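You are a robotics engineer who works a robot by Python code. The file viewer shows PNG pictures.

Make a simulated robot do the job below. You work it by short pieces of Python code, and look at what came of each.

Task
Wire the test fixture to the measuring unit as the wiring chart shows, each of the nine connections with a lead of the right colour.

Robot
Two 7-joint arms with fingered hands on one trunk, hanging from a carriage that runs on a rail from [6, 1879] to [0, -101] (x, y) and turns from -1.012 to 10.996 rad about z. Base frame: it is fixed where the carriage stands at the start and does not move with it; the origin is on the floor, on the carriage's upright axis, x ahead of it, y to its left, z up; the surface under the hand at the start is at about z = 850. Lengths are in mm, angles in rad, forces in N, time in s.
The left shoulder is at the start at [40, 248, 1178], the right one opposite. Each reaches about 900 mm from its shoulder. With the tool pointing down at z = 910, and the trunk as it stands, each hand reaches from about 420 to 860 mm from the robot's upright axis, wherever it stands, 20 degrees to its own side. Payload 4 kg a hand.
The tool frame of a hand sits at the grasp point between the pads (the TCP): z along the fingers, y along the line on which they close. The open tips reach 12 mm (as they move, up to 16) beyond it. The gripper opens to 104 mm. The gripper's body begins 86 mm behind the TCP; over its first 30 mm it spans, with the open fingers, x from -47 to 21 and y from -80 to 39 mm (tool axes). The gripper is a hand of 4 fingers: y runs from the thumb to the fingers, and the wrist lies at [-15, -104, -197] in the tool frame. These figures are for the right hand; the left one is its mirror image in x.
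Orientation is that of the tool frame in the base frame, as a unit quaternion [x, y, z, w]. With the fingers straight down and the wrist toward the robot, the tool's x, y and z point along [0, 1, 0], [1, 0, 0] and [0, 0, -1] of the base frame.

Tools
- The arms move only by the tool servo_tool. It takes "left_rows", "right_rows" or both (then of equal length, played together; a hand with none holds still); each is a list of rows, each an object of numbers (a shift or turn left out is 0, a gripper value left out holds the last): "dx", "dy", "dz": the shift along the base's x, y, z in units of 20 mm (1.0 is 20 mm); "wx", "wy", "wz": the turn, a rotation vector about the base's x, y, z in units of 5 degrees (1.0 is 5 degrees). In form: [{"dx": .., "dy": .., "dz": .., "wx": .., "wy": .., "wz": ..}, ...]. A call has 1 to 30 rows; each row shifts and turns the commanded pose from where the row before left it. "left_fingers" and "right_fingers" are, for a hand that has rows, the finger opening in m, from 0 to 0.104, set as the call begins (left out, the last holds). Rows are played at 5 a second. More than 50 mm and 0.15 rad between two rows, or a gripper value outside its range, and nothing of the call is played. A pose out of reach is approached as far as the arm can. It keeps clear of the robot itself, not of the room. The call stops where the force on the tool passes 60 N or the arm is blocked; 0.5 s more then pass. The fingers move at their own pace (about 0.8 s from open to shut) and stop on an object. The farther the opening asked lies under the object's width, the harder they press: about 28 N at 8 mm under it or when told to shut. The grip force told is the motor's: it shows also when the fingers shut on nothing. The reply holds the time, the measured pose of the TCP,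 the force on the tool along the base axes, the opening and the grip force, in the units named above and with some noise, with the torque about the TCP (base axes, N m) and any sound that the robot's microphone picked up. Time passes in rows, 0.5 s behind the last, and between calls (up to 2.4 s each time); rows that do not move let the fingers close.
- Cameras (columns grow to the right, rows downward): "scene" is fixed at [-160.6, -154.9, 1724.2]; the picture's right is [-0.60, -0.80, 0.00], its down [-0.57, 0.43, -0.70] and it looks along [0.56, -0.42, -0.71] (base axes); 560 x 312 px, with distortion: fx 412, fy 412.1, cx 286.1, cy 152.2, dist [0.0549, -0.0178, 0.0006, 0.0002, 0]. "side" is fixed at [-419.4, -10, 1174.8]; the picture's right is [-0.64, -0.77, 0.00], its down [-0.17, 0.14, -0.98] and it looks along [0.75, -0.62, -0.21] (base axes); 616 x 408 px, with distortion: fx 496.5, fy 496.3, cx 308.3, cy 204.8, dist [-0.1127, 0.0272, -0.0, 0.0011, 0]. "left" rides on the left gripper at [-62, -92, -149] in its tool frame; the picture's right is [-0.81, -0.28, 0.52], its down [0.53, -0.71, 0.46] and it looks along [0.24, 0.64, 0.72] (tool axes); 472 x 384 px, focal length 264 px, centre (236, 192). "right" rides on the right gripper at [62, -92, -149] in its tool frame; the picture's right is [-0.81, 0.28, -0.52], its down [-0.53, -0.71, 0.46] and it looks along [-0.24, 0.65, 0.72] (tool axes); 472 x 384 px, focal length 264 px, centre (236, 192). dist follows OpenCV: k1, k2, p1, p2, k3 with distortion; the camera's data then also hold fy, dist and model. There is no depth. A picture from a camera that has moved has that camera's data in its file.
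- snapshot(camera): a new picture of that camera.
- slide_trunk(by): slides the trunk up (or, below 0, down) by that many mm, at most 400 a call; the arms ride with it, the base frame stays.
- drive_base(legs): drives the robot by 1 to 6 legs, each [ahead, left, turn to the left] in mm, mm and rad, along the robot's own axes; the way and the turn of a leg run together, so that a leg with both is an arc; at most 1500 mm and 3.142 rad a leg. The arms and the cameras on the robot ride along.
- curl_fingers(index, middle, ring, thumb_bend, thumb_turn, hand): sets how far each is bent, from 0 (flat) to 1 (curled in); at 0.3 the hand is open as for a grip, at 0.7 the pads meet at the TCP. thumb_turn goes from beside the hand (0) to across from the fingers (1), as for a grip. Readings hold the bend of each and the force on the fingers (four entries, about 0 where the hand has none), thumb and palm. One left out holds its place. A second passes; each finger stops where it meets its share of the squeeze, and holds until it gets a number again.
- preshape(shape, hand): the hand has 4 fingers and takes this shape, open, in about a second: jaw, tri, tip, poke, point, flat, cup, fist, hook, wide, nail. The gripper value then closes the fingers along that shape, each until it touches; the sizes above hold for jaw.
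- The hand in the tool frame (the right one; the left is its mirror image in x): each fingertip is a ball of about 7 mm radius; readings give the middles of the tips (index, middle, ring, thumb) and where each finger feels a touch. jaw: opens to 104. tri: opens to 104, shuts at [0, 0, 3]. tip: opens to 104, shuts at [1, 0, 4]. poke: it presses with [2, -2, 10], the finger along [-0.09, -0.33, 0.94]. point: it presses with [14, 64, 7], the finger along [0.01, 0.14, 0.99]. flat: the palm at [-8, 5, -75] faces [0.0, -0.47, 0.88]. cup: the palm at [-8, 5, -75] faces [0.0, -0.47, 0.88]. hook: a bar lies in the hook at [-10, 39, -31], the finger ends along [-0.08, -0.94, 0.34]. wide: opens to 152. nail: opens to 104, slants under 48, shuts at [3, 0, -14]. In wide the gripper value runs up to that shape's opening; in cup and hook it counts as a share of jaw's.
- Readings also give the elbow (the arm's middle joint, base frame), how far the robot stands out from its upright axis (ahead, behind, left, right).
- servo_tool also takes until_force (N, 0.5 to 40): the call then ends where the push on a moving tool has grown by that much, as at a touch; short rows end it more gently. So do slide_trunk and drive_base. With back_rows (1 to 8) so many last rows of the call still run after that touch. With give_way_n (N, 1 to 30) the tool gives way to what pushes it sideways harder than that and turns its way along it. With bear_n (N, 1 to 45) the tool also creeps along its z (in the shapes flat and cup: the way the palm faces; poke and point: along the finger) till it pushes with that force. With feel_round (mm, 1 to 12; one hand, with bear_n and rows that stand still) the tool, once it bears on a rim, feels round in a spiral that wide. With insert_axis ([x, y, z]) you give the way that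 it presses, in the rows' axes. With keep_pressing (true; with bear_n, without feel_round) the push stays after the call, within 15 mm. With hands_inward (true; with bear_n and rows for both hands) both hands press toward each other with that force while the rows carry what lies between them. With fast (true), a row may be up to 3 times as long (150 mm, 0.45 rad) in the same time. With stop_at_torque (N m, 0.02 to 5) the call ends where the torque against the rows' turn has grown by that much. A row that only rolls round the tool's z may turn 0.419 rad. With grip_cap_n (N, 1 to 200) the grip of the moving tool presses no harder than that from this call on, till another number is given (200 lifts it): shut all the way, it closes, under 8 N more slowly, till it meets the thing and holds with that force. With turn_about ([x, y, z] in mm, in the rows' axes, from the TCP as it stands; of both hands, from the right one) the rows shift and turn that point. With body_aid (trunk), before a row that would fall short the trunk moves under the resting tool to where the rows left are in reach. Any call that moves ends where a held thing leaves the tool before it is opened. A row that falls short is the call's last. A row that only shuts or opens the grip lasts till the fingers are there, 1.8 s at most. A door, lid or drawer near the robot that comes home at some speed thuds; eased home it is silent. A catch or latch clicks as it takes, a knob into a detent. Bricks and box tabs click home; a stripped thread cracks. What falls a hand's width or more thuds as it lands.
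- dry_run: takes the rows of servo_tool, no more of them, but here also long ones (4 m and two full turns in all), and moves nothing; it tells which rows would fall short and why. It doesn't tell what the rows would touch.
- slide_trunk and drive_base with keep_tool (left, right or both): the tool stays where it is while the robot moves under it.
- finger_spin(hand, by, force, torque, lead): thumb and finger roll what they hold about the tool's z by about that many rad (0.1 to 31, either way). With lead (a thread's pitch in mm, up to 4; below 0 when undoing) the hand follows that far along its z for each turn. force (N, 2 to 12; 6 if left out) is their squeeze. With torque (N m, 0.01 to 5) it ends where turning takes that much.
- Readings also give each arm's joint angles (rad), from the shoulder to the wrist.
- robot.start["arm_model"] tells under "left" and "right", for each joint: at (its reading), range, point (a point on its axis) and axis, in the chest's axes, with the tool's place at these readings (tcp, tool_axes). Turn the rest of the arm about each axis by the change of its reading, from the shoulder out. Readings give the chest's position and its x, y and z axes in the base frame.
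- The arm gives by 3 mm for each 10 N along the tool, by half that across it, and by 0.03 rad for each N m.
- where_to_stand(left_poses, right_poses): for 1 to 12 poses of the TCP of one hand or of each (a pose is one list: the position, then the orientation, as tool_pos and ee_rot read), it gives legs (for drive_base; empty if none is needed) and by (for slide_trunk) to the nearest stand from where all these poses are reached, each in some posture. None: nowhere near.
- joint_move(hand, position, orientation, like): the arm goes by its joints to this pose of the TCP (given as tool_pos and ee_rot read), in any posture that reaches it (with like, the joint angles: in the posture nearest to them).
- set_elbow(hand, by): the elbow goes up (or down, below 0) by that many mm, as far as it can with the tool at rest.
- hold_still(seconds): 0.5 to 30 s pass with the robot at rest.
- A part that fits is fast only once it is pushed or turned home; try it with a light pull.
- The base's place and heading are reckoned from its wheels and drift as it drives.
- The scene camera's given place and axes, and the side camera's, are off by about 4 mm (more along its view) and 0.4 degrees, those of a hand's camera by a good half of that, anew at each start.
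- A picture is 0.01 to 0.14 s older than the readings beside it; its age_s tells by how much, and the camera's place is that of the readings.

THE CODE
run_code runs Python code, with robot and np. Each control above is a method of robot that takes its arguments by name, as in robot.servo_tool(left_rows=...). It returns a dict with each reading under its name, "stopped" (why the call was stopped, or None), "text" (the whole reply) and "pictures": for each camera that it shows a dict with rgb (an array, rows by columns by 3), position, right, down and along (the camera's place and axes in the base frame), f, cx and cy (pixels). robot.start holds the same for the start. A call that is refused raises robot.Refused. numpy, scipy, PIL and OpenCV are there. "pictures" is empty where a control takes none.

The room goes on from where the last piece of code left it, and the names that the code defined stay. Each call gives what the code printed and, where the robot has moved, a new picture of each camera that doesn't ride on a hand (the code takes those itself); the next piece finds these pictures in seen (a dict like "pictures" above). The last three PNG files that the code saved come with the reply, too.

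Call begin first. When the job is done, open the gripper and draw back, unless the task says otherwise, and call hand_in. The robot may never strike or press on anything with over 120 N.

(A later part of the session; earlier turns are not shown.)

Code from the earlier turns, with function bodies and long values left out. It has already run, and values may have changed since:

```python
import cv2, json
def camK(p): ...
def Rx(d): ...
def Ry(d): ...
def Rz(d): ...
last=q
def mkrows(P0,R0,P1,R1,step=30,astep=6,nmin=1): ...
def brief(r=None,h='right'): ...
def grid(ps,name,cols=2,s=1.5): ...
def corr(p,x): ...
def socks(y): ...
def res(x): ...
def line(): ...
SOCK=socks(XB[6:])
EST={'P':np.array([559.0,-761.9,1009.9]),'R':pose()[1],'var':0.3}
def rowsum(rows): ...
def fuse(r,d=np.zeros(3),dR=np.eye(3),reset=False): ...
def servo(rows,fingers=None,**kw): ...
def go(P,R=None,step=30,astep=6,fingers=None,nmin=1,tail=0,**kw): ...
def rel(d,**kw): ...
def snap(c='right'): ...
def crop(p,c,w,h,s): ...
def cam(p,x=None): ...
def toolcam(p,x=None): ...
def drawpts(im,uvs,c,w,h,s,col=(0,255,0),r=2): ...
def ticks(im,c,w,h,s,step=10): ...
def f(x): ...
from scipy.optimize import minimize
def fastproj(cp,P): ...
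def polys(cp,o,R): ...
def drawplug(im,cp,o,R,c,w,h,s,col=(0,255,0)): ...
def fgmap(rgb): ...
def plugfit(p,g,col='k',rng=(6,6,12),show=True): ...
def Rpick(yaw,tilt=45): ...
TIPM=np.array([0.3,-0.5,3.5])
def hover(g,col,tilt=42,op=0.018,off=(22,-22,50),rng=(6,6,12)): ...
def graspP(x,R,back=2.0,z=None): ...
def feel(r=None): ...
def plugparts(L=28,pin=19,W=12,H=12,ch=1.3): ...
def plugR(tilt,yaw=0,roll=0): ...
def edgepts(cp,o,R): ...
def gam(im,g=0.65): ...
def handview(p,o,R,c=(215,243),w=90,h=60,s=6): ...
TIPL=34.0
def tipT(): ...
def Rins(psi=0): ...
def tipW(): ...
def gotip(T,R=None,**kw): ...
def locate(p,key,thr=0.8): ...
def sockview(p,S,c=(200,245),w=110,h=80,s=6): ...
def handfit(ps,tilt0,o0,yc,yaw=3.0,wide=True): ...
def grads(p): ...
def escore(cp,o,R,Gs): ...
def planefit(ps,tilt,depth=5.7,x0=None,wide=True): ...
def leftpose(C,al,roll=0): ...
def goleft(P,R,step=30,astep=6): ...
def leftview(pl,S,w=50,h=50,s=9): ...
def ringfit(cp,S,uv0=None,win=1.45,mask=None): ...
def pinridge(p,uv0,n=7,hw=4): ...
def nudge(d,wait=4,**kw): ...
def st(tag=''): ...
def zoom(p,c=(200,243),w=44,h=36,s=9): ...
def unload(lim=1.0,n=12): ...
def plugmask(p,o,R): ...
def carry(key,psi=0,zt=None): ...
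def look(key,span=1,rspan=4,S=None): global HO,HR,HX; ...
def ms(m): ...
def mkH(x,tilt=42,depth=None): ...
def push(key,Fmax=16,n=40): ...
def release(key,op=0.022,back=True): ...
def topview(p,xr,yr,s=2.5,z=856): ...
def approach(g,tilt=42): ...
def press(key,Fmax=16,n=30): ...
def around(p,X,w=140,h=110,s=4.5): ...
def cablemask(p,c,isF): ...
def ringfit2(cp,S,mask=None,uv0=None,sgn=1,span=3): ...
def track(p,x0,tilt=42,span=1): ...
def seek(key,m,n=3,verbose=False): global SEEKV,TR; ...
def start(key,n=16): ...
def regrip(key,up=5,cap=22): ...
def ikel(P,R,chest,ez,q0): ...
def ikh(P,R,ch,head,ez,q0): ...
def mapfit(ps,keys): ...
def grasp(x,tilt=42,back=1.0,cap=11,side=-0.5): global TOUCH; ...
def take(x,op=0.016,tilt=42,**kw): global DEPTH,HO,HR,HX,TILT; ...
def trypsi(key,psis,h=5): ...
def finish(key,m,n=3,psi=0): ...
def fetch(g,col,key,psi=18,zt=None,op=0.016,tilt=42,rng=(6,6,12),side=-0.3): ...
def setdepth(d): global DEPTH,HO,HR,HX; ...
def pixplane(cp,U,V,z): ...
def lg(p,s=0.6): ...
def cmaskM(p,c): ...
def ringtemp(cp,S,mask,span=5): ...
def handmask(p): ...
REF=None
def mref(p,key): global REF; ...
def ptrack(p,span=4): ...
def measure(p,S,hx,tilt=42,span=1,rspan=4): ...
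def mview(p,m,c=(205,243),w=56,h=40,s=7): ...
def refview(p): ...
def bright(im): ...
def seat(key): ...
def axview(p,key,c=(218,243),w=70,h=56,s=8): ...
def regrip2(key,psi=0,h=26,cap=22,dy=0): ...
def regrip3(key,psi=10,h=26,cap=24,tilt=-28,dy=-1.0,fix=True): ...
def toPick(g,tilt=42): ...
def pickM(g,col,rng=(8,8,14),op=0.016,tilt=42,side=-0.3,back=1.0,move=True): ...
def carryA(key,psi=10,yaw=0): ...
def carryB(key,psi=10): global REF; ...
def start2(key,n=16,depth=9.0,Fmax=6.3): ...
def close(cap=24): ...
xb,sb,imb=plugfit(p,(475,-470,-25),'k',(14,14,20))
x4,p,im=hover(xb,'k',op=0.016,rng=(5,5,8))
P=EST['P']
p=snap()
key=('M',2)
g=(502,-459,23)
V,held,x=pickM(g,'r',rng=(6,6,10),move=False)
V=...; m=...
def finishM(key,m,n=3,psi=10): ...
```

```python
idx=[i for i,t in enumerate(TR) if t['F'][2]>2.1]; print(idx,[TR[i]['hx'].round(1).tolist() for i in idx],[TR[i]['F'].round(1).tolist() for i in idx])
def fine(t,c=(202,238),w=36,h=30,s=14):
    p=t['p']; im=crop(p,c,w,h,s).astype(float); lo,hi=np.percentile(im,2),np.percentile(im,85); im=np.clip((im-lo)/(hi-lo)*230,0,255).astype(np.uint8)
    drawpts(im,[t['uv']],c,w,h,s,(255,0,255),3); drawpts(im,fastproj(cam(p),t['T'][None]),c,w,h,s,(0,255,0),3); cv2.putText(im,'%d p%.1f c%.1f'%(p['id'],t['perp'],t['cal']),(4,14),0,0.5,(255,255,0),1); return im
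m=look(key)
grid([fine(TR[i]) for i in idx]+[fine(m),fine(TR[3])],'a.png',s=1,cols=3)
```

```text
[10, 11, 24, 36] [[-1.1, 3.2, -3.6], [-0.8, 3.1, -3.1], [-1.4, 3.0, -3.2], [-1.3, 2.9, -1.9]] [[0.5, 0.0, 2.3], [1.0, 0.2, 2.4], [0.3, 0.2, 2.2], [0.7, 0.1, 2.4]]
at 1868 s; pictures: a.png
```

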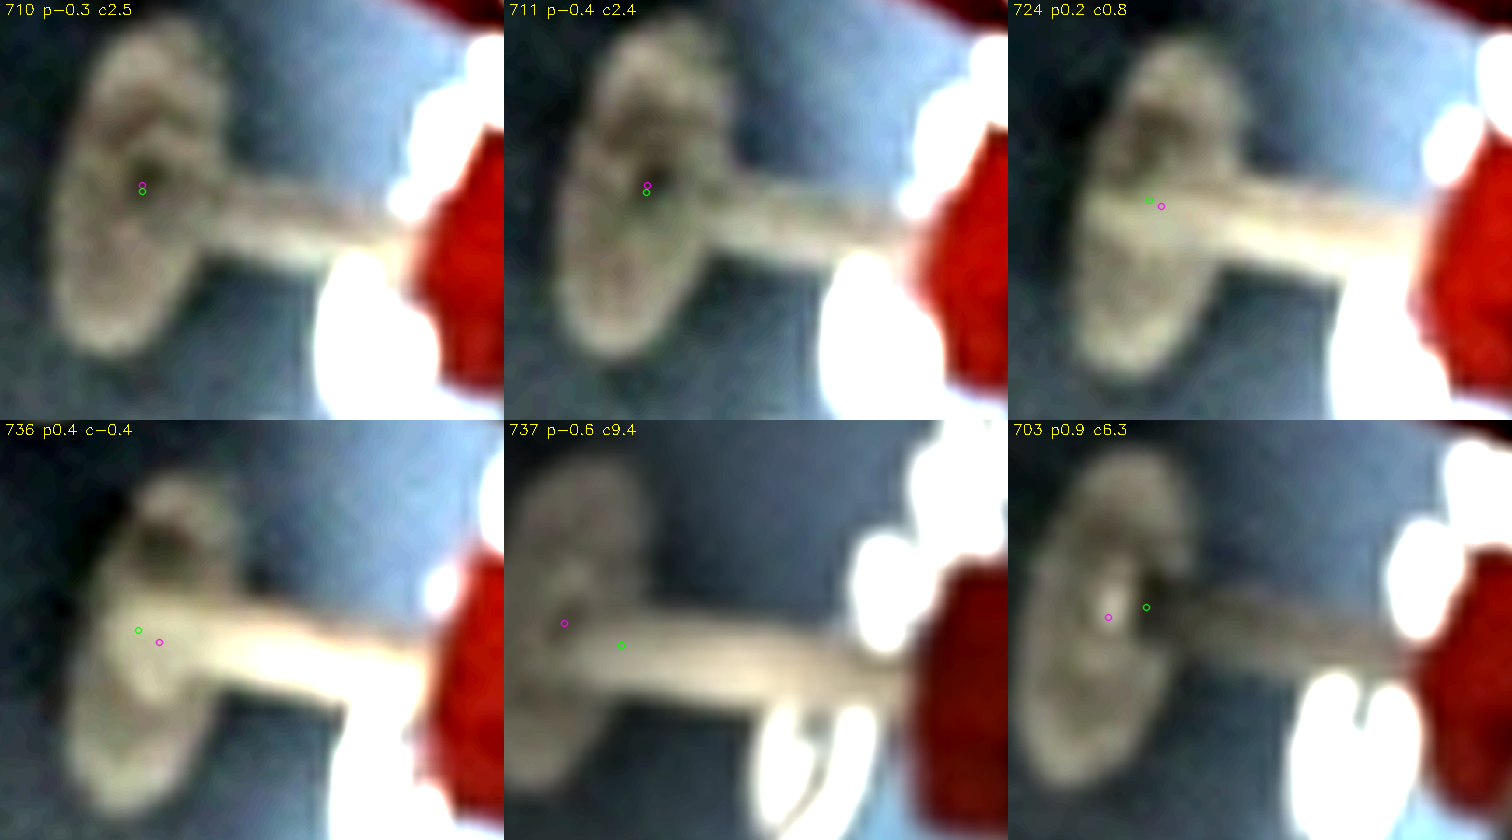

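```python
print([ (round(t['along'],1),round(t['h'],1)) for t in TR if t['F'][2]>1.0], ms(m))
CAL=2.6; nudge(1.5*m['a'],wait=4); m=look(key); print(ms(m))
ok=finishM(key,m,n=2)
```

```text
[(2.9, -0.2), (3.9, -0.8), (-1.3, 0.7), (-0.3, 0.4), (1.3, -0.2), (-0.8, 0.1), (-0.1, -0.1)] perp -0.58 along -1.9 h 5.9 cal 9.4 q 0.61 e 0.94 F [0.1, -0.1, -0.1] hx [-1.6, 3.7, -0.6]
perp -0.45 along 1.0 h 6.0 cal 12.4 q 0.60 e 0.96 F [-0.5, 0.0, -0.1] hx [-1.6, 3.7, -0.4]
  blocked (-0.6, -0.5) [ 507.02 -806.6   965.54]
  blocked (-1.4, 1.1) [ 507.73 -809.56  966.39]
-0.1/11/-0.1 -1.2/9/-0.2 0.1/7/-0.3 0.2/5/0.0 0.3/4/-0.1 0.3/4/-0.1 0.0/-0/0.3 -0.1/-1/0.3 -0.0/-1/0.9 -0.1/-0/1.9 -0.2/-0/2.1 -0.5/0/1.8 -0.1/-1/2.0 -0.3/-2/2.2 -0.6/-3/3.2 1.4/11/-0.2 0.6/8/-0.3 -0.3/8/-0.3 -0.0/7/-0.4 0.1/5/-0.2 0.0/5/-0.3 -0.0/4/1.0 -0.6/1/1.8 -0.6/2/1.6 -1.2/0/2.1 -1.4/-3/2.9
ok False
at 1930 s; pictures: scene, side, a.png
```

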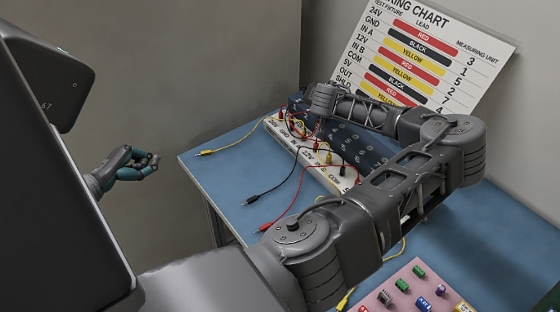

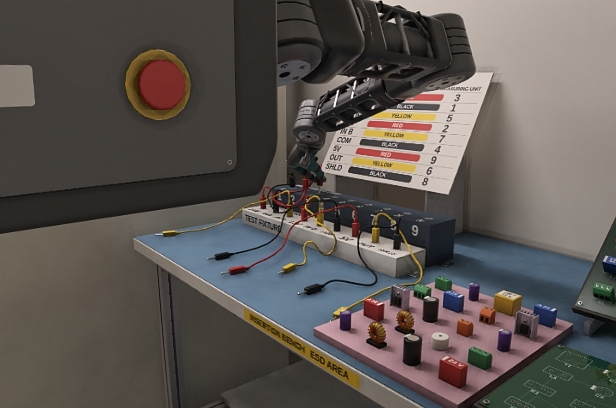

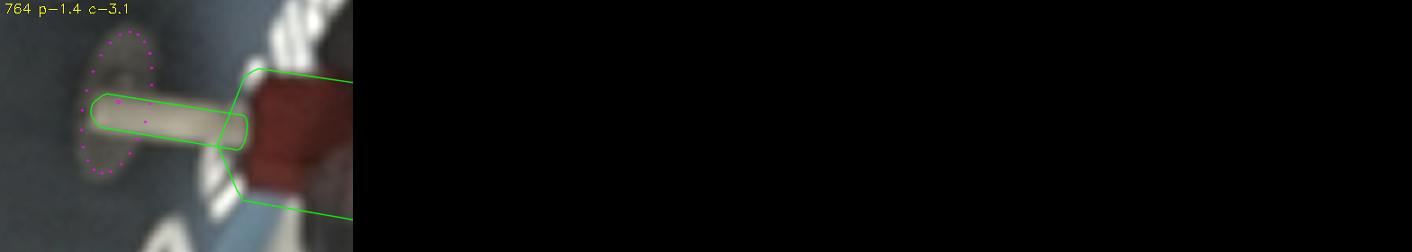

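```python
def laydown(xy,yaw=0):
    P=EST['P'].copy(); go((P[0],P[1]+25,1025),step=12); go((P[0],-700,1030),step=18)
    go(((P[0]+xy[0])/2,-610,1005),Rpick(0,-5),step=18,astep=5)
    go((xy[0],xy[1],930),Rpick(yaw,42),step=18,astep=5); go((xy[0],xy[1],882),step=12,tail=2); p=snap()
    r=servo(mkrows(EST['P'],EST['R'],np.array([xy[0],xy[1],860.5]),EST['R'],0.9),until_force=2.0); st('down'); p2=snap()
    servo([{}]*5,fingers=0.020); rel((0,0,25),step=8); return [bright(zoom(q,c=(215,243),w=90,h=60,s=5)) for q in (p,p2)]
V=laydown((520,-515),0)
x,p,im=hover((520,-511,0),'r',op=0.016,rng=(12,12,24))
grid(V+[im,p],'a.png',s=0.9,cols=4)
```

```text
down F None gf 5.5 [1.4, 9.4, 5.2] [-1.5, -10.7, 4.0] [518.3, -514.2, 865.4]
right P [ 541.3 -532.5  906.9] z-axis [-0.    0.67 -0.74] F [-0.24, 0.06, 0.01] op 17.5 gf 0.0 elb [116.9, -650.5, 1190.4] q [ 0.83  1.36 -1.25  1.38  2.57 -0.65 -0.46] stop None
plug [ 520.92 -508.57   24.07] 971
at 1951 s; pictures: scene, side, a.png
```

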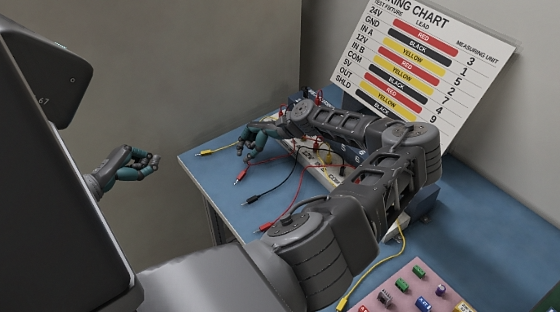

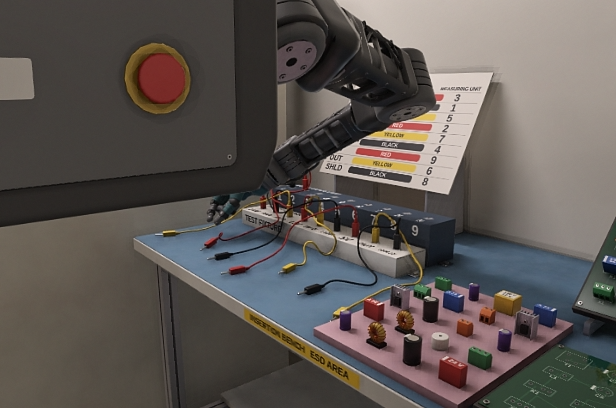

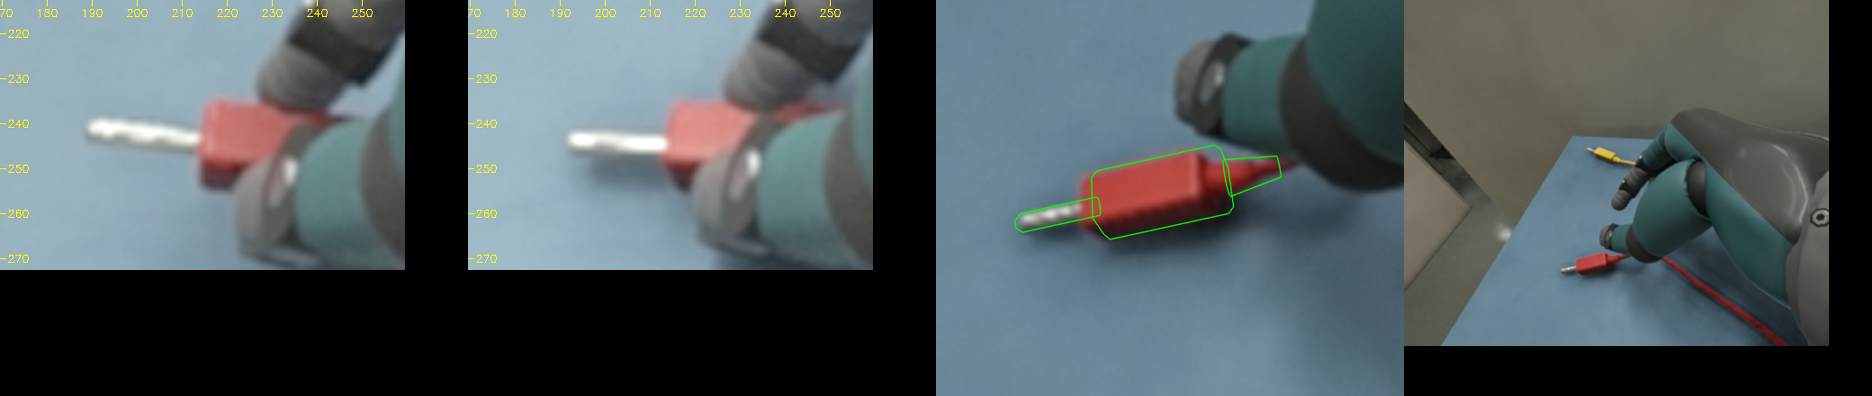

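```python
x,p,im=hover(x,'r',op=0.016,rng=(6,6,12))
pl=snap('left')
grid([im,bright(around(pl,np.array([x[0],x[1]-15,860]),70,50,8)),around(seen['side'],np.array([x[0],x[1]-15,860]),60,40,9)],'a.png',s=1,cols=3)
```

```text
right P [ 551.  -519.1  906.7] z-axis [-0.28  0.61 -0.74] F [-0.26, 0.02, 0.1] op 17.6 gf 0.1 elb [190.1, -611.7, 1154.8] q [ 0.95  1.09 -1.21  0.96  2.46 -1.18 -0.7 ] stop None
plug [ 520.25 -509.73   21.97] 890
Traceback (most recent call last):
  File "code149", line 3, in <module>
    grid([im,bright(around(pl,np.array([x[0],x[1]-15,860]),70,50,8)),around(seen['side'],np.array([x[0],x[1]-15,860]),60,40,9)],'a.png',s=1,cols=3)
                                                                     ~~~~~~^^^^^^^^^^^^^^^^^^^^^^^^^^^^^^^^^^^^^^^^^^^^^^^^^^^
  File "code66", line 17, in around
    cp=cam(p) if p['cam']=='right' else p; c=proj(cp,X)[0].round(); return ticks(gam(crop(p,c,w,h,s),0.8),c,w,h,s)
                 ~^^^^^^^
KeyError: 'cam'
at 1953 s; pictures: scene, side
```

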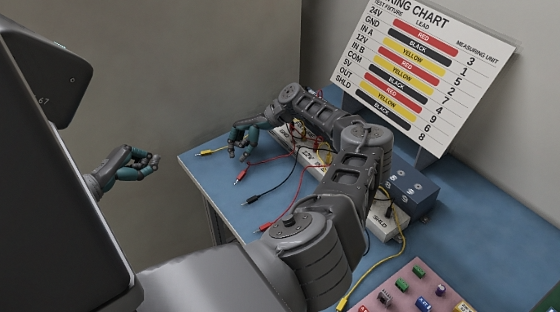

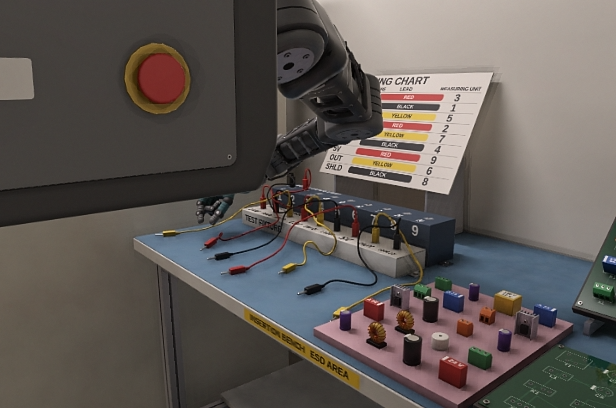

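```python
sd=snap('side')
grid([im,bright(around(pl,np.array([x[0],x[1]-15,860]),70,50,8)),around(sd,np.array([x[0],x[1]-15,860]),60,40,9)],'a.png',s=1,cols=3)
```

```text
at 1953 s; pictures: a.png
```

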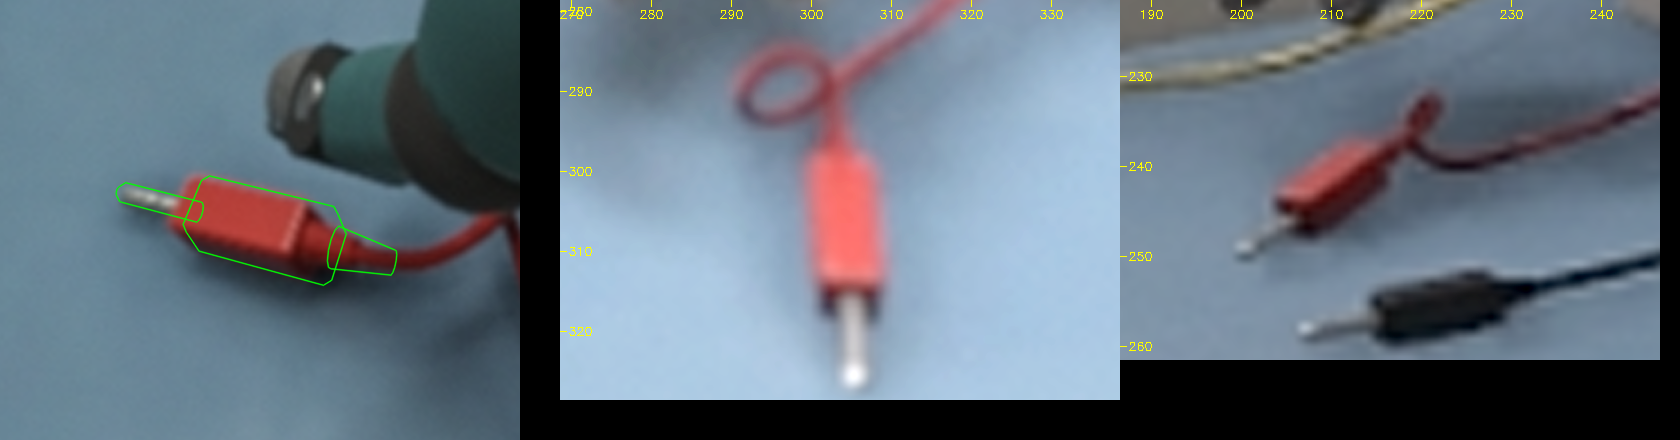

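```python
def pose5(v):
    R=Rz(v[2])@Rx(-v[3])@Ry(v[4]); o=np.array([v[0],v[1],0.]); 
    pts=np.array([[sx*6,15,-6] for sx in(-1,1)]+[[sx*6,-15,-6] for sx in(-1,1)]+[[0,TIPL,-2]]); o[2]=850-(pts@R.T)[:,2].min(); return o,R
def fit5(ps,v0):
    cps=[cam(p) for p in ps]; Gs=[grads(p) for p in ps]
    sc=lambda v:-np.mean([escore(c,*pose5(v),[G]) for c,G in zip(cps,Gs)])
    G=[np.array(v0,float)+[a,b,t,pt,0] for a in np.arange(-8,8.1,2) for b in np.arange(-10,10.1,2.5) for t in(-8,-4,0,4,8) for pt in(-6,0,6)]
    best=None
    for v in sorted(G,key=sc)[:4]:
        r=minimize(sc,v,method='Nelder-Mead',options=dict(initial_simplex=np.vstack([v,v+np.diag([1,1,2,3,4])]),xatol=.05,fatol=1e-4))
        if best is None or r.fun<best.fun: best=r
    o,R=pose5(best.x); ims=[]
    for p,c in zip(ps,cps):
        cc=fastproj(c,o[None])[0].round(); im=crop(p,cc,110,80,5); drawplug(im,c,o,R,cc,110,80,5); ims.append(im)
    print(best.x,-best.fun,o); return best.x,ims
p1=p
go(np.array([x[0],x[1],856])+Rz(22)@np.array([26,-10,62.]),Rpick(22,15),tail=3); p2=snap()
v,ims=fit5([p1,p2],(518,-508,18,16,0)); grid(ims,'a.png',s=1,cols=2)
```

```text
[ 517.54 -508.5    15.16   16.25   -3.5 ] 0.5261634204987531 [ 517.54 -508.5   861.43]
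at 1955 s; pictures: scene, side, a.png
```

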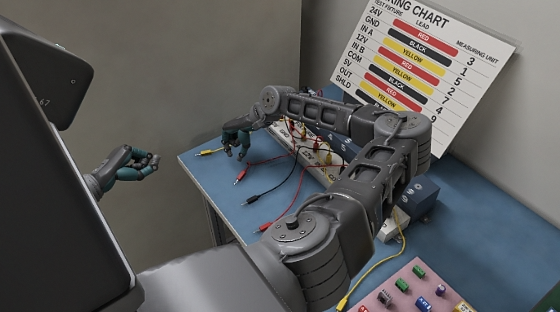

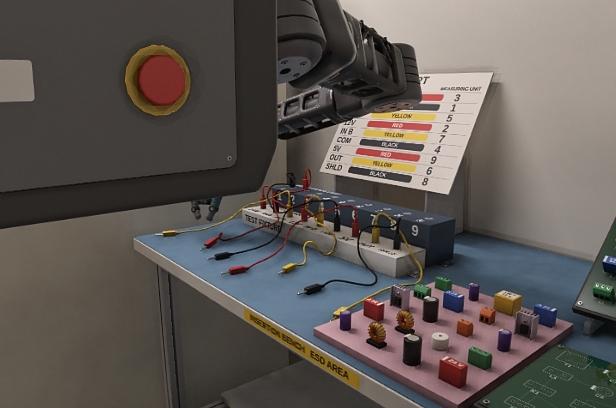

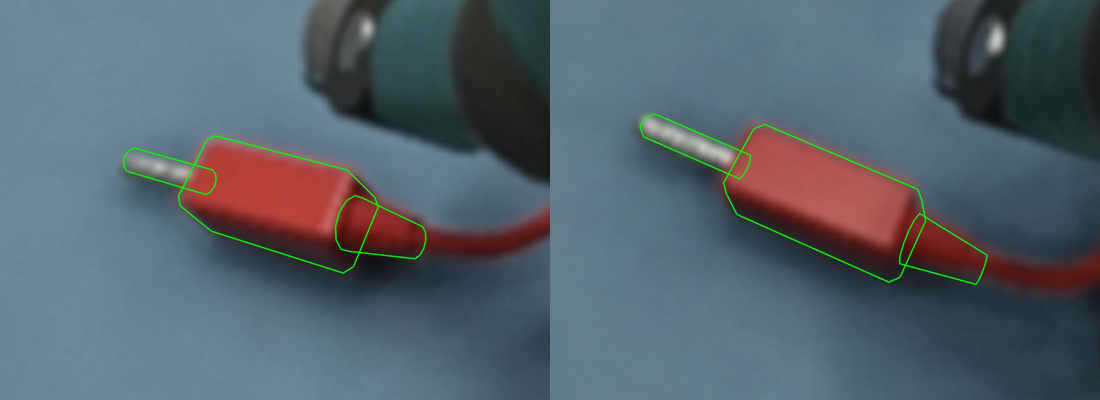

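```python
o,Rp=pose5(v); R=Rpick(v[2],42-v[3]); print(TIPM)
Pg=o+Rz(v[2])@Rx(-v[3])@np.array([-0.3,-1.5,0.8])-R@TIPM; print(Pg)
go(Pg+[0,0,30],R,fingers=0.018,tail=1); go(Pg+[0,0,10],R,step=8,tail=1); go(Pg,R,step=3,tail=4); brief(); feel(); pa=snap()
cp=cam(pa); im=crop(pa,(222,243),100,70,6); drawplug(im,cp,o,Rp,(222,243),100,70,6)
grid([im,bright(around(snap('left'),o,50,42,10))],'a.png',s=1,cols=2)
```

```text
[ 0.3 -0.5  3.5]
[ 518.52 -511.35  865.64]
right P [ 518.5 -512.5  864.3] z-axis [-0.11  0.42 -0.9 ] F [0.01, 0.0, -0.31] op 19.2 gf 0.1 elb [125.9, -646.5, 1191.5] q [ 0.9   1.34 -1.35  1.46  2.27 -0.63 -0.52] stop None
  ff [0.1, 0.0, 0.0, 0.1, 0.0, 0.0] tips [-0.5, 15.9, 4.0] [0.4, -17.7, 3.2] touch None tq [0.0, -0.04, -0.01] bend [0.63, 0.93, 0.95, 0.63, 1.0] {}
at 1959 s; pictures: scene, side, a.png
```

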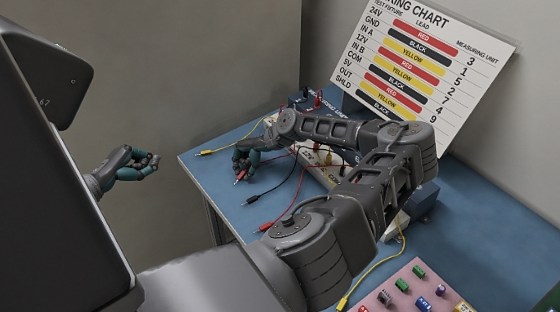

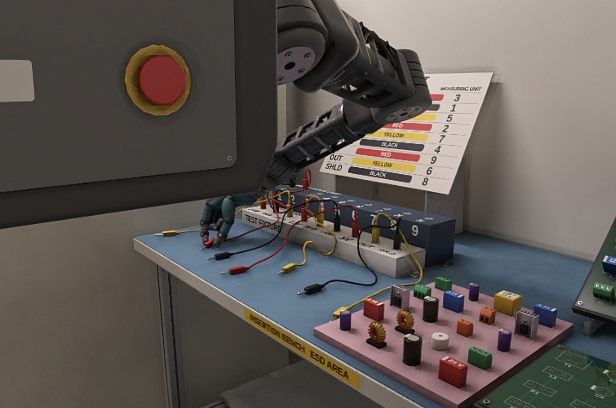

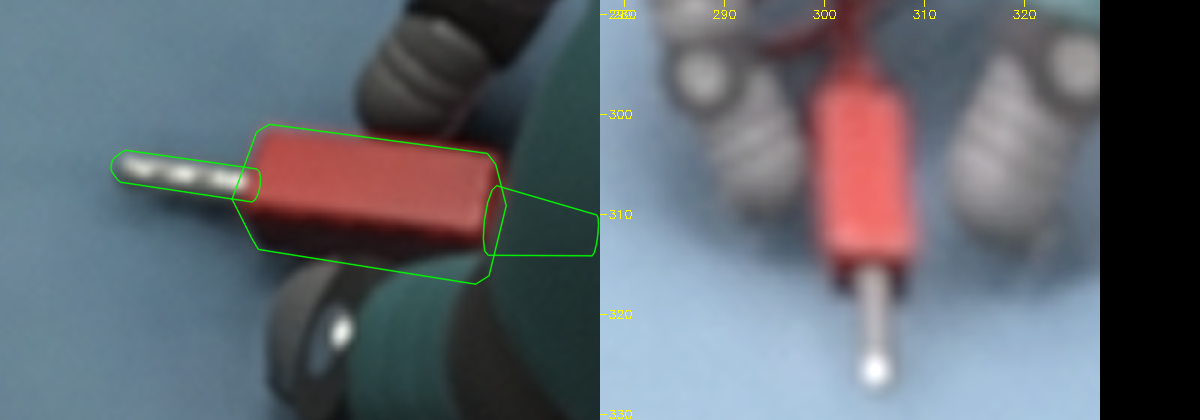

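```python
nudge(Rz(v[2])@np.array([2.0,0,0])); 
servo([{}]*8,fingers=0.0,grip_cap_n=11); st('grip'); feel()
rel((0,0,25),step=5,tail=3); feel(); pc=snap()
TILT=42; DEPTH=3.2; HO,HR,HX=planefit([pc],TILT,DEPTH,x0=(-1,3,0))
pl=snap('left')
grid([handview(pc,HO,HR),bright(around(pl,EST['P'],50,42,10))],'a.png',s=1,cols=2)
```

```text
grip F [-0.19, -0.02, -0.01] gf 11.1 [0.4, 10.0, 3.7] [0.5, -12.5, 1.1] [519.9, -510.2, 864.6]
  ff [9.9, 0.0, 0.0, 0.0, 9.9, 0.0] tips [0.4, 10.0, 3.7] [0.5, -12.5, 1.1] touch [[1.1, 6.6, 3.1], None, None, [-0.2, -6.2, 2.6]] tq [-0.02, 0.04, -0.01] bend [0.67, 1.0, 1.0, 0.66, 1.0] {}
  ff [10.0, 0.1, 0.0, 0.1, 9.9, 0.0] tips [0.4, 10.0, 3.7] [0.5, -12.5, 1.1] touch [[1.3, 5.8, 3.2], None, None, [0.2, -6.2, 2.3]] tq [0.0, 0.05, 0.04] bend [0.67, 1.0, 1.0, 0.66, 1.0] {}
  planefit [-2.2   2.47  2.16] score 0.598 tip [24.95 -3.48 26.77]
at 1964 s; pictures: scene, side, a.png
```

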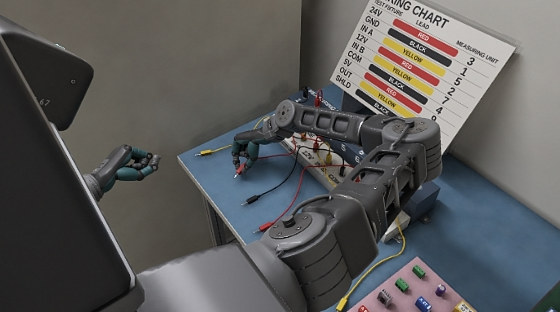

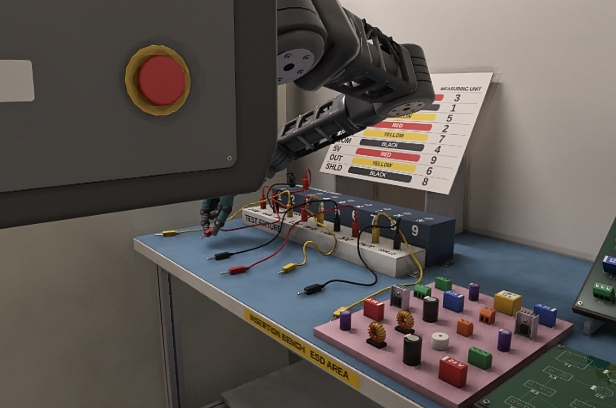

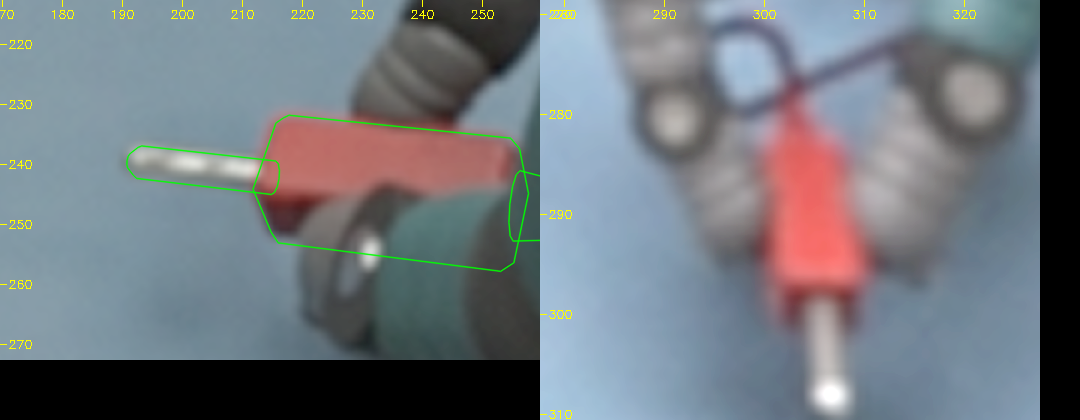

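```python
setdepth(4.3); key=('M',2)
carryA(key,yaw=15); m=carryB(key,psi=10)
grid([mview(m['p'],m,c=(200,243),w=80,h=60,s=6),m['p'],snap('left')],'a.png',s=1.1,cols=3)
```

```text
ff [10.1, 0.0, 0.0, 0.0, 10.2, 0.0] tips [3.5, 10.5, 4.2] [1.1, -10.8, 3.4] touch [[1.8, 6.0, 4.0], None, None, [1.1, -6.3, 2.5]] tq [-0.01, 0.0, -0.04] bend [0.67, 1.0, 1.0, 0.66, 1.0] {}
right P [ 504.9 -806.6  983.9] z-axis [ 0.16 -0.73 -0.67] F [0.37, 0.29, -0.2] op 8.9 gf 11.1 elb [46.1, -664.3, 1251.6] q [ 0.93  1.66 -1.3   1.66  0.44 -0.55  0.38] stop None
  ff [10.4, 0.1, 0.1, 0.0, 10.3, 0.0] tips [3.5, 10.5, 4.2] [1.1, -10.8, 3.4] touch [[1.8, 5.0, 3.2], None, None, [1.2, -6.3, 2.6]] tq [0.0, 0.02, -0.04] bend [0.67, 1.0, 1.0, 0.66, 1.0] {}
ref 776 ncc 0.95 [-0.6 -1.4  0. ] 3247
perp 3.40 along 0.7 h 13.8 cal 30.0 q 0.65 e 0.99 F [0.4, 0.3, -0.2] hx [-1.7, 4.3, -2.2]
at 1975 s; pictures: scene, side, a.png
```

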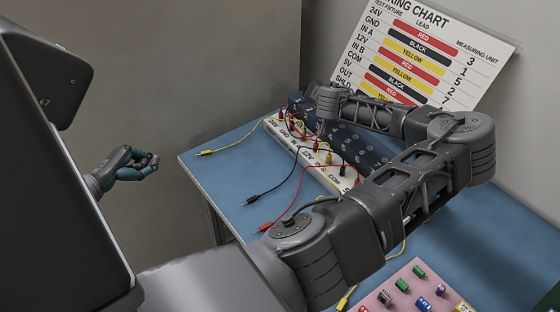

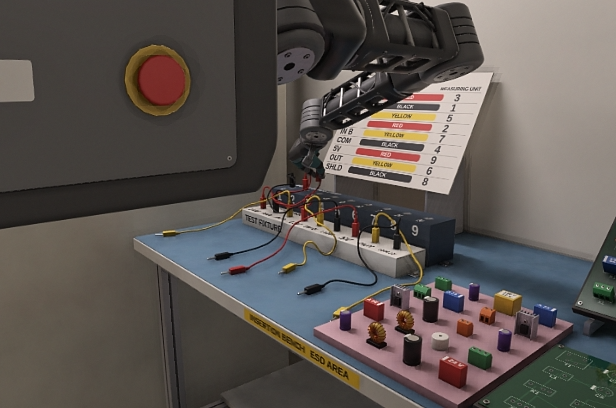

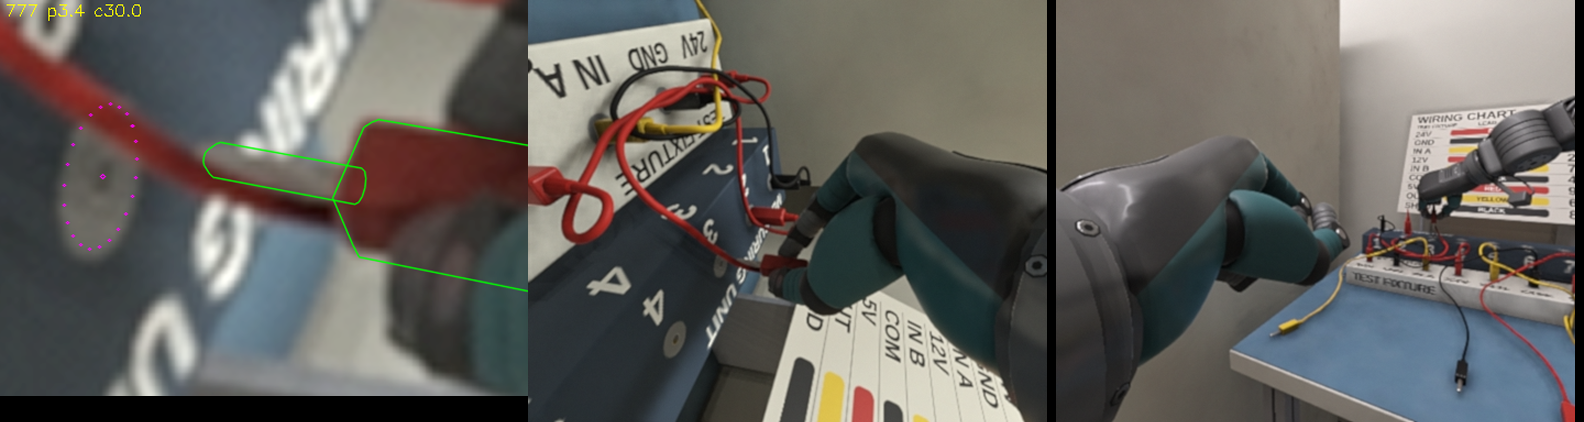

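```python
V=[]; S=REF['Sr']
for psi in (22,32):
    gotip(S+[0,0,12],Rins(psi),astep=3,tail=3); m=look(key,span=2); print(ms(m)); V+=[mview(m['p'],m,c=(200,243),w=80,h=60,s=6),bright(around(snap('left'),SOCK[key]+[0,0,20],44,33,11))]
brief(); grid(V,'a.png',s=1,cols=2)
```

```text
perp -2.28 along 1.0 h 13.6 cal 27.3 q 0.59 e 0.93 F [-0.0, -0.2, -0.1] hx [-1.3, 4.0, 1.3]
perp 0.35 along -0.3 h 13.0 cal 26.7 q 0.55 e 0.91 F [0.2, 0.1, -0.2] hx [-1.5, 4.4, -0.5]
right P [ 502.5 -808.6  984.1] z-axis [ 0.41 -0.62 -0.67] F [0.15, 0.13, -0.17] op 9.0 gf 11.8 elb [34.6, -662.6, 1282.0] q [ 0.6   1.75 -1.09  1.57  1.42 -0.07 -0.72] stop None
at 1978 s; pictures: scene, side, a.png
```

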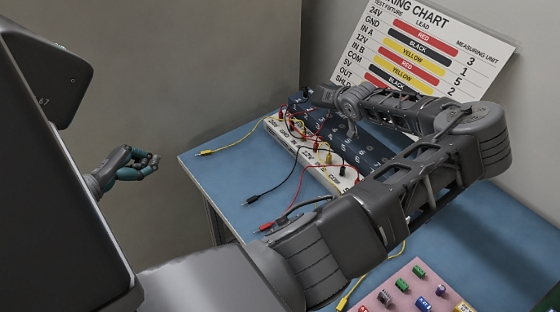

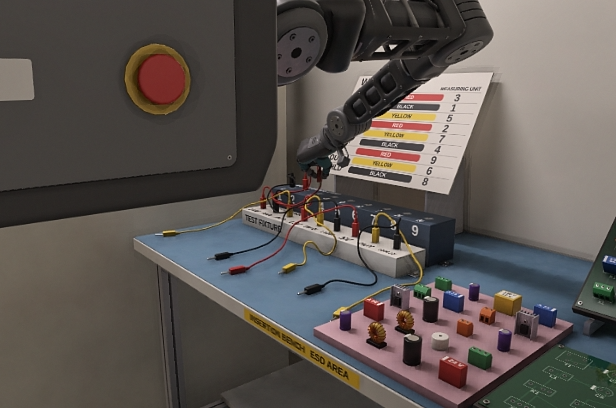

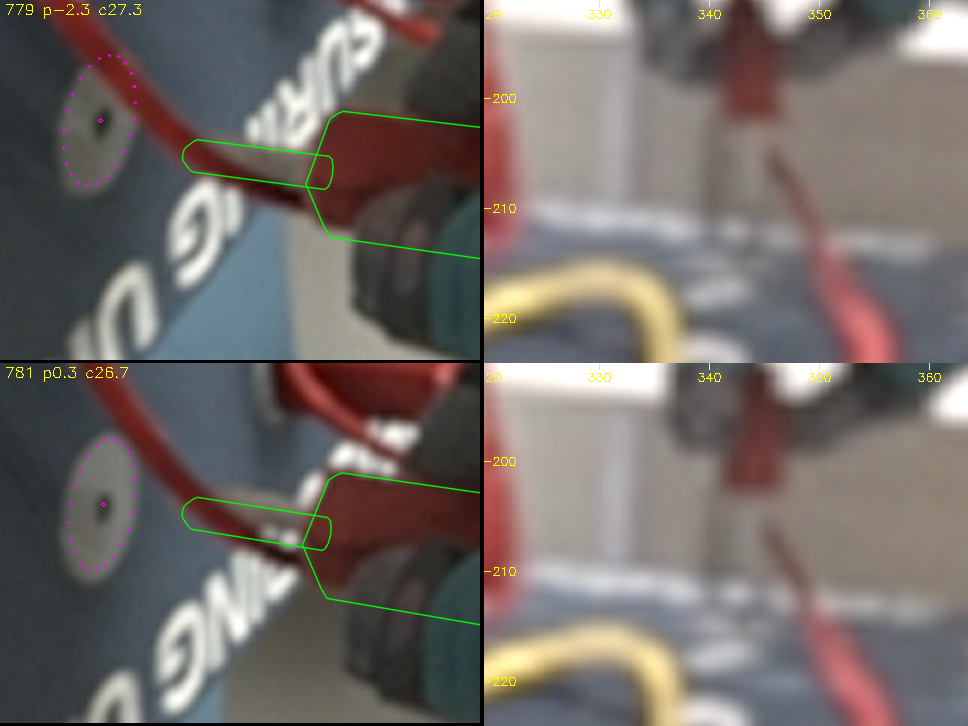

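```python
S=REF['Sr']
gotip(S+[0,25,30],Rins(15),step=10,astep=4); gotip(S+[0,60,65],Rins(15),step=12,tail=2); pa=snap(); la=snap('left')
gotip(S+[-55,50,62],Rins(15),step=12); gotip(S+[-50,0,32],Rins(15),step=12,tail=2); pb=snap(); lb=snap('left')
gotip(S+[0,0,22],Rins(15),step=10); gotip(S+[0,0,13],Rins(15),step=8,tail=3); feel()
m=look(key,span=2); print(ms(m))
grid([bright(zoom(q,c=(195,243),w=110,h=80,s=4)) for q in (pa,pb)]+[mview(m['p'],m,c=(200,243),w=80,h=60,s=5.5)]+[bright(around(q,SOCK[key]+[-15,20,40],88,64,5)) for q in (la,lb,snap('left'))],'a.png',s=1.1,cols=3)
```

```text
ff [10.2, 0.0, 0.0, 0.0, 10.0, 0.1] tips [3.5, 10.5, 4.2] [0.3, -12.3, 2.9] touch [[2.8, 5.6, 3.7], None, None, [1.1, -5.9, 3.1]] tq [0.0, 0.01, 0.0] bend [0.68, 1.0, 1.0, 0.66, 1.0] {}
perp -0.02 along -1.1 h 14.6 cal 27.9 q 0.61 e 0.96 F [-0.0, -0.0, -0.1] hx [-1.4, 4.2, 1.4]
at 1987 s; pictures: scene, side, a.png
```

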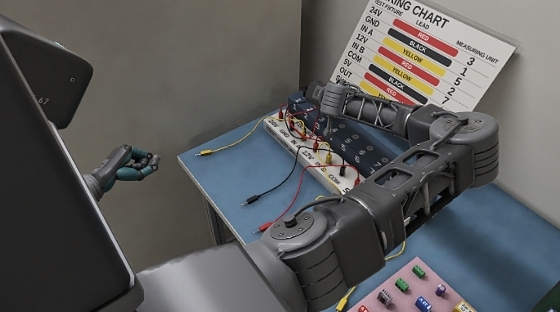

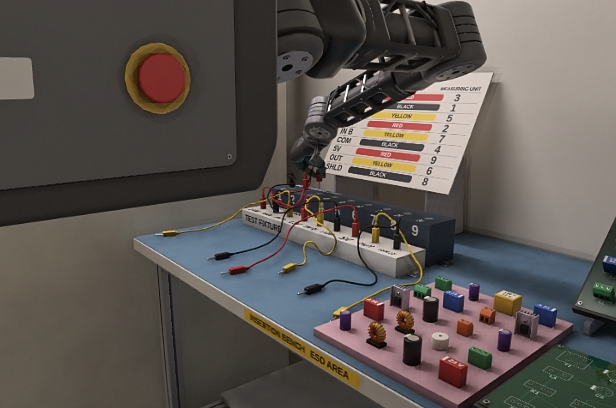

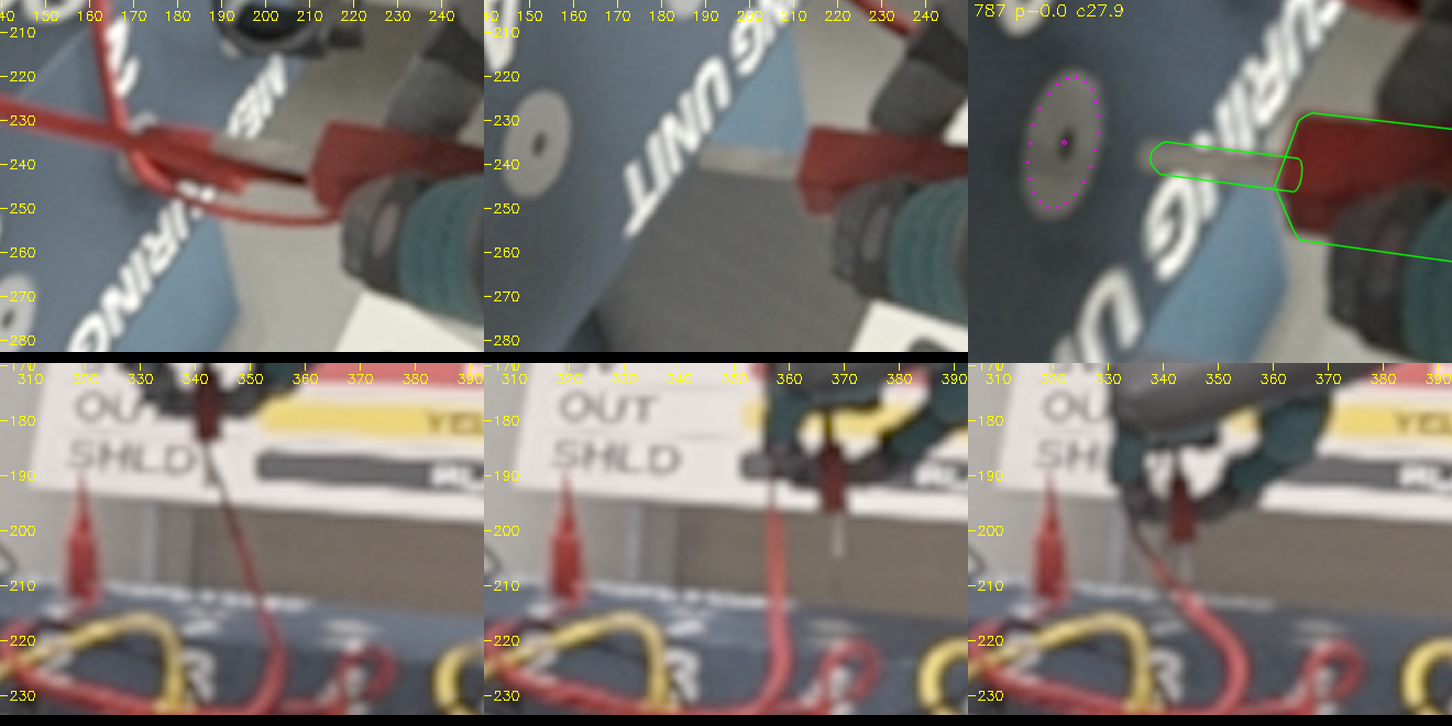

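```python
def tiltscan(ps,ts=(30,34,38,42,46,50,54,58)):
    cp=toolcam(ps[0]); Gs=[grads(p) for p in ps]; out=[]
    for t in ts:
        o0=mkH(HX,TILT)[0]; B=Rpick(0,TILT).T
        sc=lambda x:-escore(cp,o0+B@np.array([x[0],x[1],0]),plugR(t,x[2]),Gs)
        G=[np.array([a,b,HX[2]+c]) for a in(-1,0,1) for b in(-2,-1,0,1,2) for c in(-6,-3,0,3,6)]; x=min(G,key=sc)
        r=minimize(sc,x,method='Nelder-Mead',options=dict(initial_simplex=np.vstack([x,x+np.diag([.5,.5,1.5])]),xatol=.05,fatol=1e-4)); out.append((t,round(-r.fun,3),r.x.round(1).tolist()))
    return out
for o_ in tiltscan([pb]): print(o_)
print()
for o_ in tiltscan([pc]): print(o_)
```

```text
(30, np.float64(0.519), [-0.1, -0.3, 7.0])
(34, np.float64(0.53), [-0.0, -0.1, 5.0])
(38, np.float64(0.521), [0.1, 0.2, 3.1])
(42, np.float64(0.515), [0.0, 0.3, 0.9])
(46, np.float64(0.511), [-0.1, 0.4, -1.9])
(50, np.float64(0.512), [-0.1, 0.5, -4.3])
(54, np.float64(0.514), [-0.1, 0.9, -6.6])
(58, np.float64(0.507), [0.1, 1.5, -8.3])

(30, np.float64(0.499), [0.1, -1.2, 5.7])
(34, np.float64(0.565), [-0.1, -1.4, 7.3])
(38, np.float64(0.587), [-0.1, -1.2, 4.9])
(42, np.float64(0.6), [-0.1, -1.2, 2.4])
(46, np.float64(0.606), [-0.2, -0.6, -0.3])
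(50, np.float64(0.598), [-0.1, -0.6, -2.2])
(54, np.float64(0.602), [-0.0, -0.1, -4.3])
(58, np.float64(0.613), [-0.1, 0.0, -7.2])
at 1987 s; pictures: none, as the robot has not moved
```

```python
mref(snap(),key); CAL=2.0; m=look(key); print(ms(m))
ok=finishM(key,m,n=2,psi=12)
```

```text
ref 789 ncc 0.97 [-0.4 -2.8  0. ] 3839
perp 0.23 along -1.2 h 14.6 cal 27.7 q 0.62 e 1.00 F [-0.0, -0.0, -0.1] hx [-1.4, 4.2, 1.4]
  blocked (-0.4, 3.2) [ 505.15 -808.39  969.64]
  blocked (-0.1, 0.6) [ 504.32 -806.47  969.59]
0.5/10/-0.3 -0.0/8/-0.0 -1.0/6/0.0 -0.0/6/0.0 -0.1/6/-0.1 -0.2/4/0.1 -0.4/4/0.2 -0.4/4/0.8 -0.4/3/2.0 -0.4/2/2.7 -1.5/11/0.1 -0.6/8/0.2 0.3/6/-0.1 0.3/5/0.2 -0.6/4/-0.2 0.4/4/0.1 0.4/4/-0.2 0.4/2/0.0 -0.1/1/0.7 -0.1/1/0.9 -0.0/1/1.9 -0.1/1/3.5
ok False
at 2028 s; pictures: scene, side, a.png
```

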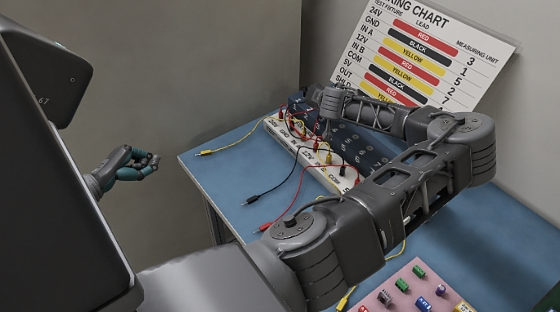

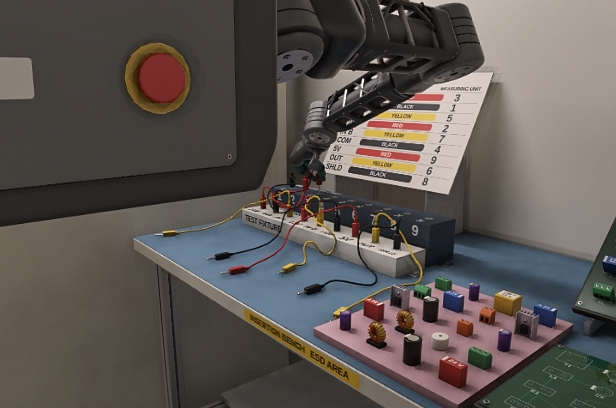

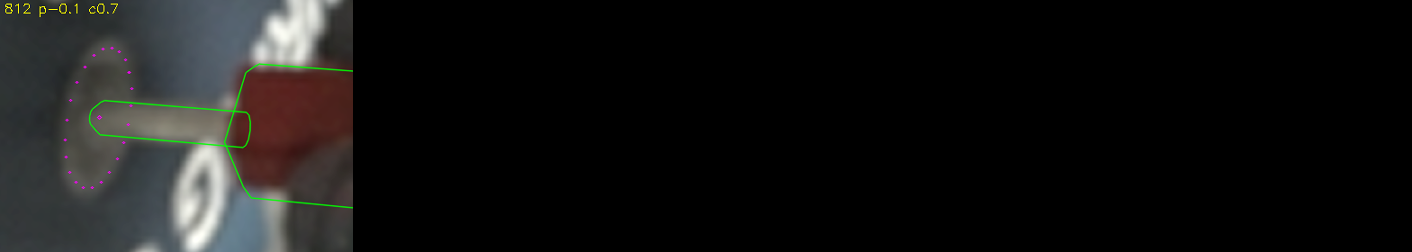

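```python
for t in TR:
    print(t['p']['id'],'perp %.1f cal %.1f along %.1f h %.1f'%(t['perp'],t['cal'],t['along'],t['h']),'Fa %.1f Fn %.1f Fz %.1f'%(t['F']@t['a'],t['F']@t['n'],t['F'][2]),t['hx'].round(1),'%.2f %.2f'%(t['q'],t['e']))
m=look(key)
grid([fine(TR[i],c=(204,241)) for i in (0,6,7,9,18,21)],'a.png',s=1,cols=3)
```

```text
791 perp 0.5 cal 10.1 along 0.5 h 4.8 Fa -0.1 Fn -0.2 Fz -0.3 [-1.5  4.   1. ] 0.61 0.97
792 perp -0.0 cal 7.9 along 0.3 h 3.8 Fa 0.1 Fn 0.2 Fz -0.0 [-1.5  4.   1.1] 0.59 0.96
793 perp -1.0 cal 6.4 along -0.5 h 3.4 Fa -0.3 Fn 0.2 Fz 0.0 [-1.4  3.8  0.9] 0.55 0.95
794 perp -0.0 cal 6.2 along -0.6 h 3.4 Fa -0.1 Fn -0.4 Fz 0.0 [-1.5  3.7  1.1] 0.55 0.95
795 perp -0.1 cal 6.1 along 0.6 h 2.8 Fa 0.1 Fn 0.1 Fz -0.1 [-1.4  3.7  1.3] 0.56 0.95
796 perp -0.2 cal 3.7 along -0.5 h 2.1 Fa 0.1 Fn -0.2 Fz 0.1 [-1.5  3.7  1.4] 0.54 0.96
797 perp -0.4 cal 3.6 along -0.1 h 1.9 Fa -0.2 Fn 0.0 Fz 0.2 [-1.6  3.4  2. ] 0.53 0.95
798 perp -0.4 cal 3.7 along 1.2 h 1.2 Fa 0.1 Fn -0.1 Fz 0.8 [-1.6  3.5  1.9] 0.54 0.95
799 perp -0.4 cal 3.2 along 0.8 h 1.2 Fa 0.1 Fn 0.1 Fz 2.0 [-1.6  2.9  2.6] 0.54 0.95
800 perp -0.4 cal 1.7 along 1.2 h 0.3 Fa 0.2 Fn 0.7 Fz 2.7 [-1.3  3.2  3.4] 0.54 0.94
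801 perp -1.5 cal 11.2 along -3.0 h 7.1 Fa -0.3 Fn -0.1 Fz 0.1 [-1.4  3.4  3.5] 0.63 0.96
802 perp -0.6 cal 8.3 along -3.4 h 5.9 Fa -0.0 Fn 0.1 Fz 0.2 [-1.4  3.6  3.6] 0.61 0.95
803 perp 0.3 cal 6.0 along -4.6 h 5.3 Fa -0.2 Fn 0.5 Fz -0.1 [-1.5  3.6  3.5] 0.60 0.95
804 perp 0.3 cal 5.5 along -3.4 h 4.5 Fa 0.0 Fn 0.4 Fz 0.2 [-1.5  3.8  3.7] 0.60 0.96
805 perp -0.6 cal 4.3 along -4.2 h 4.3 Fa 0.2 Fn -0.1 Fz -0.2 [-1.4  3.4  3.5] 0.59 0.95
806 perp 0.4 cal 4.4 along -2.3 h 3.4 Fa 0.2 Fn -0.2 Fz 0.1 [-1.5  3.7  3.6] 0.59 0.96
807 perp 0.4 cal 4.2 along -1.1 h 2.7 Fa 0.1 Fn 0.0 Fz -0.2 [-1.6  3.8  3.6] 0.59 0.96
808 perp 0.4 cal 1.8 along -2.9 h 2.3 Fa -0.1 Fn -0.3 Fz 0.0 [-1.7  3.6  3.5] 0.55 0.95
809 perp -0.1 cal 1.0 along -2.7 h 1.9 Fa -0.0 Fn 0.6 Fz 0.7 [-1.6  3.4  2.9] 0.54 0.95
810 perp -0.1 cal 1.0 along -1.5 h 1.3 Fa -0.0 Fn 0.8 Fz 0.9 [-1.6  3.4  2.9] 0.55 0.95
811 perp -0.0 cal 0.5 along -1.7 h 1.1 Fa 0.3 Fn 0.5 Fz 1.9 [-1.7  3.   3.2] 0.53 0.95
812 perp -0.1 cal 0.7 along -1.3 h 1.0 Fa 0.2 Fn 0.7 Fz 3.5 [-1.8  2.5  4.1] 0.56 0.95
at 2032 s; pictures: a.png
```

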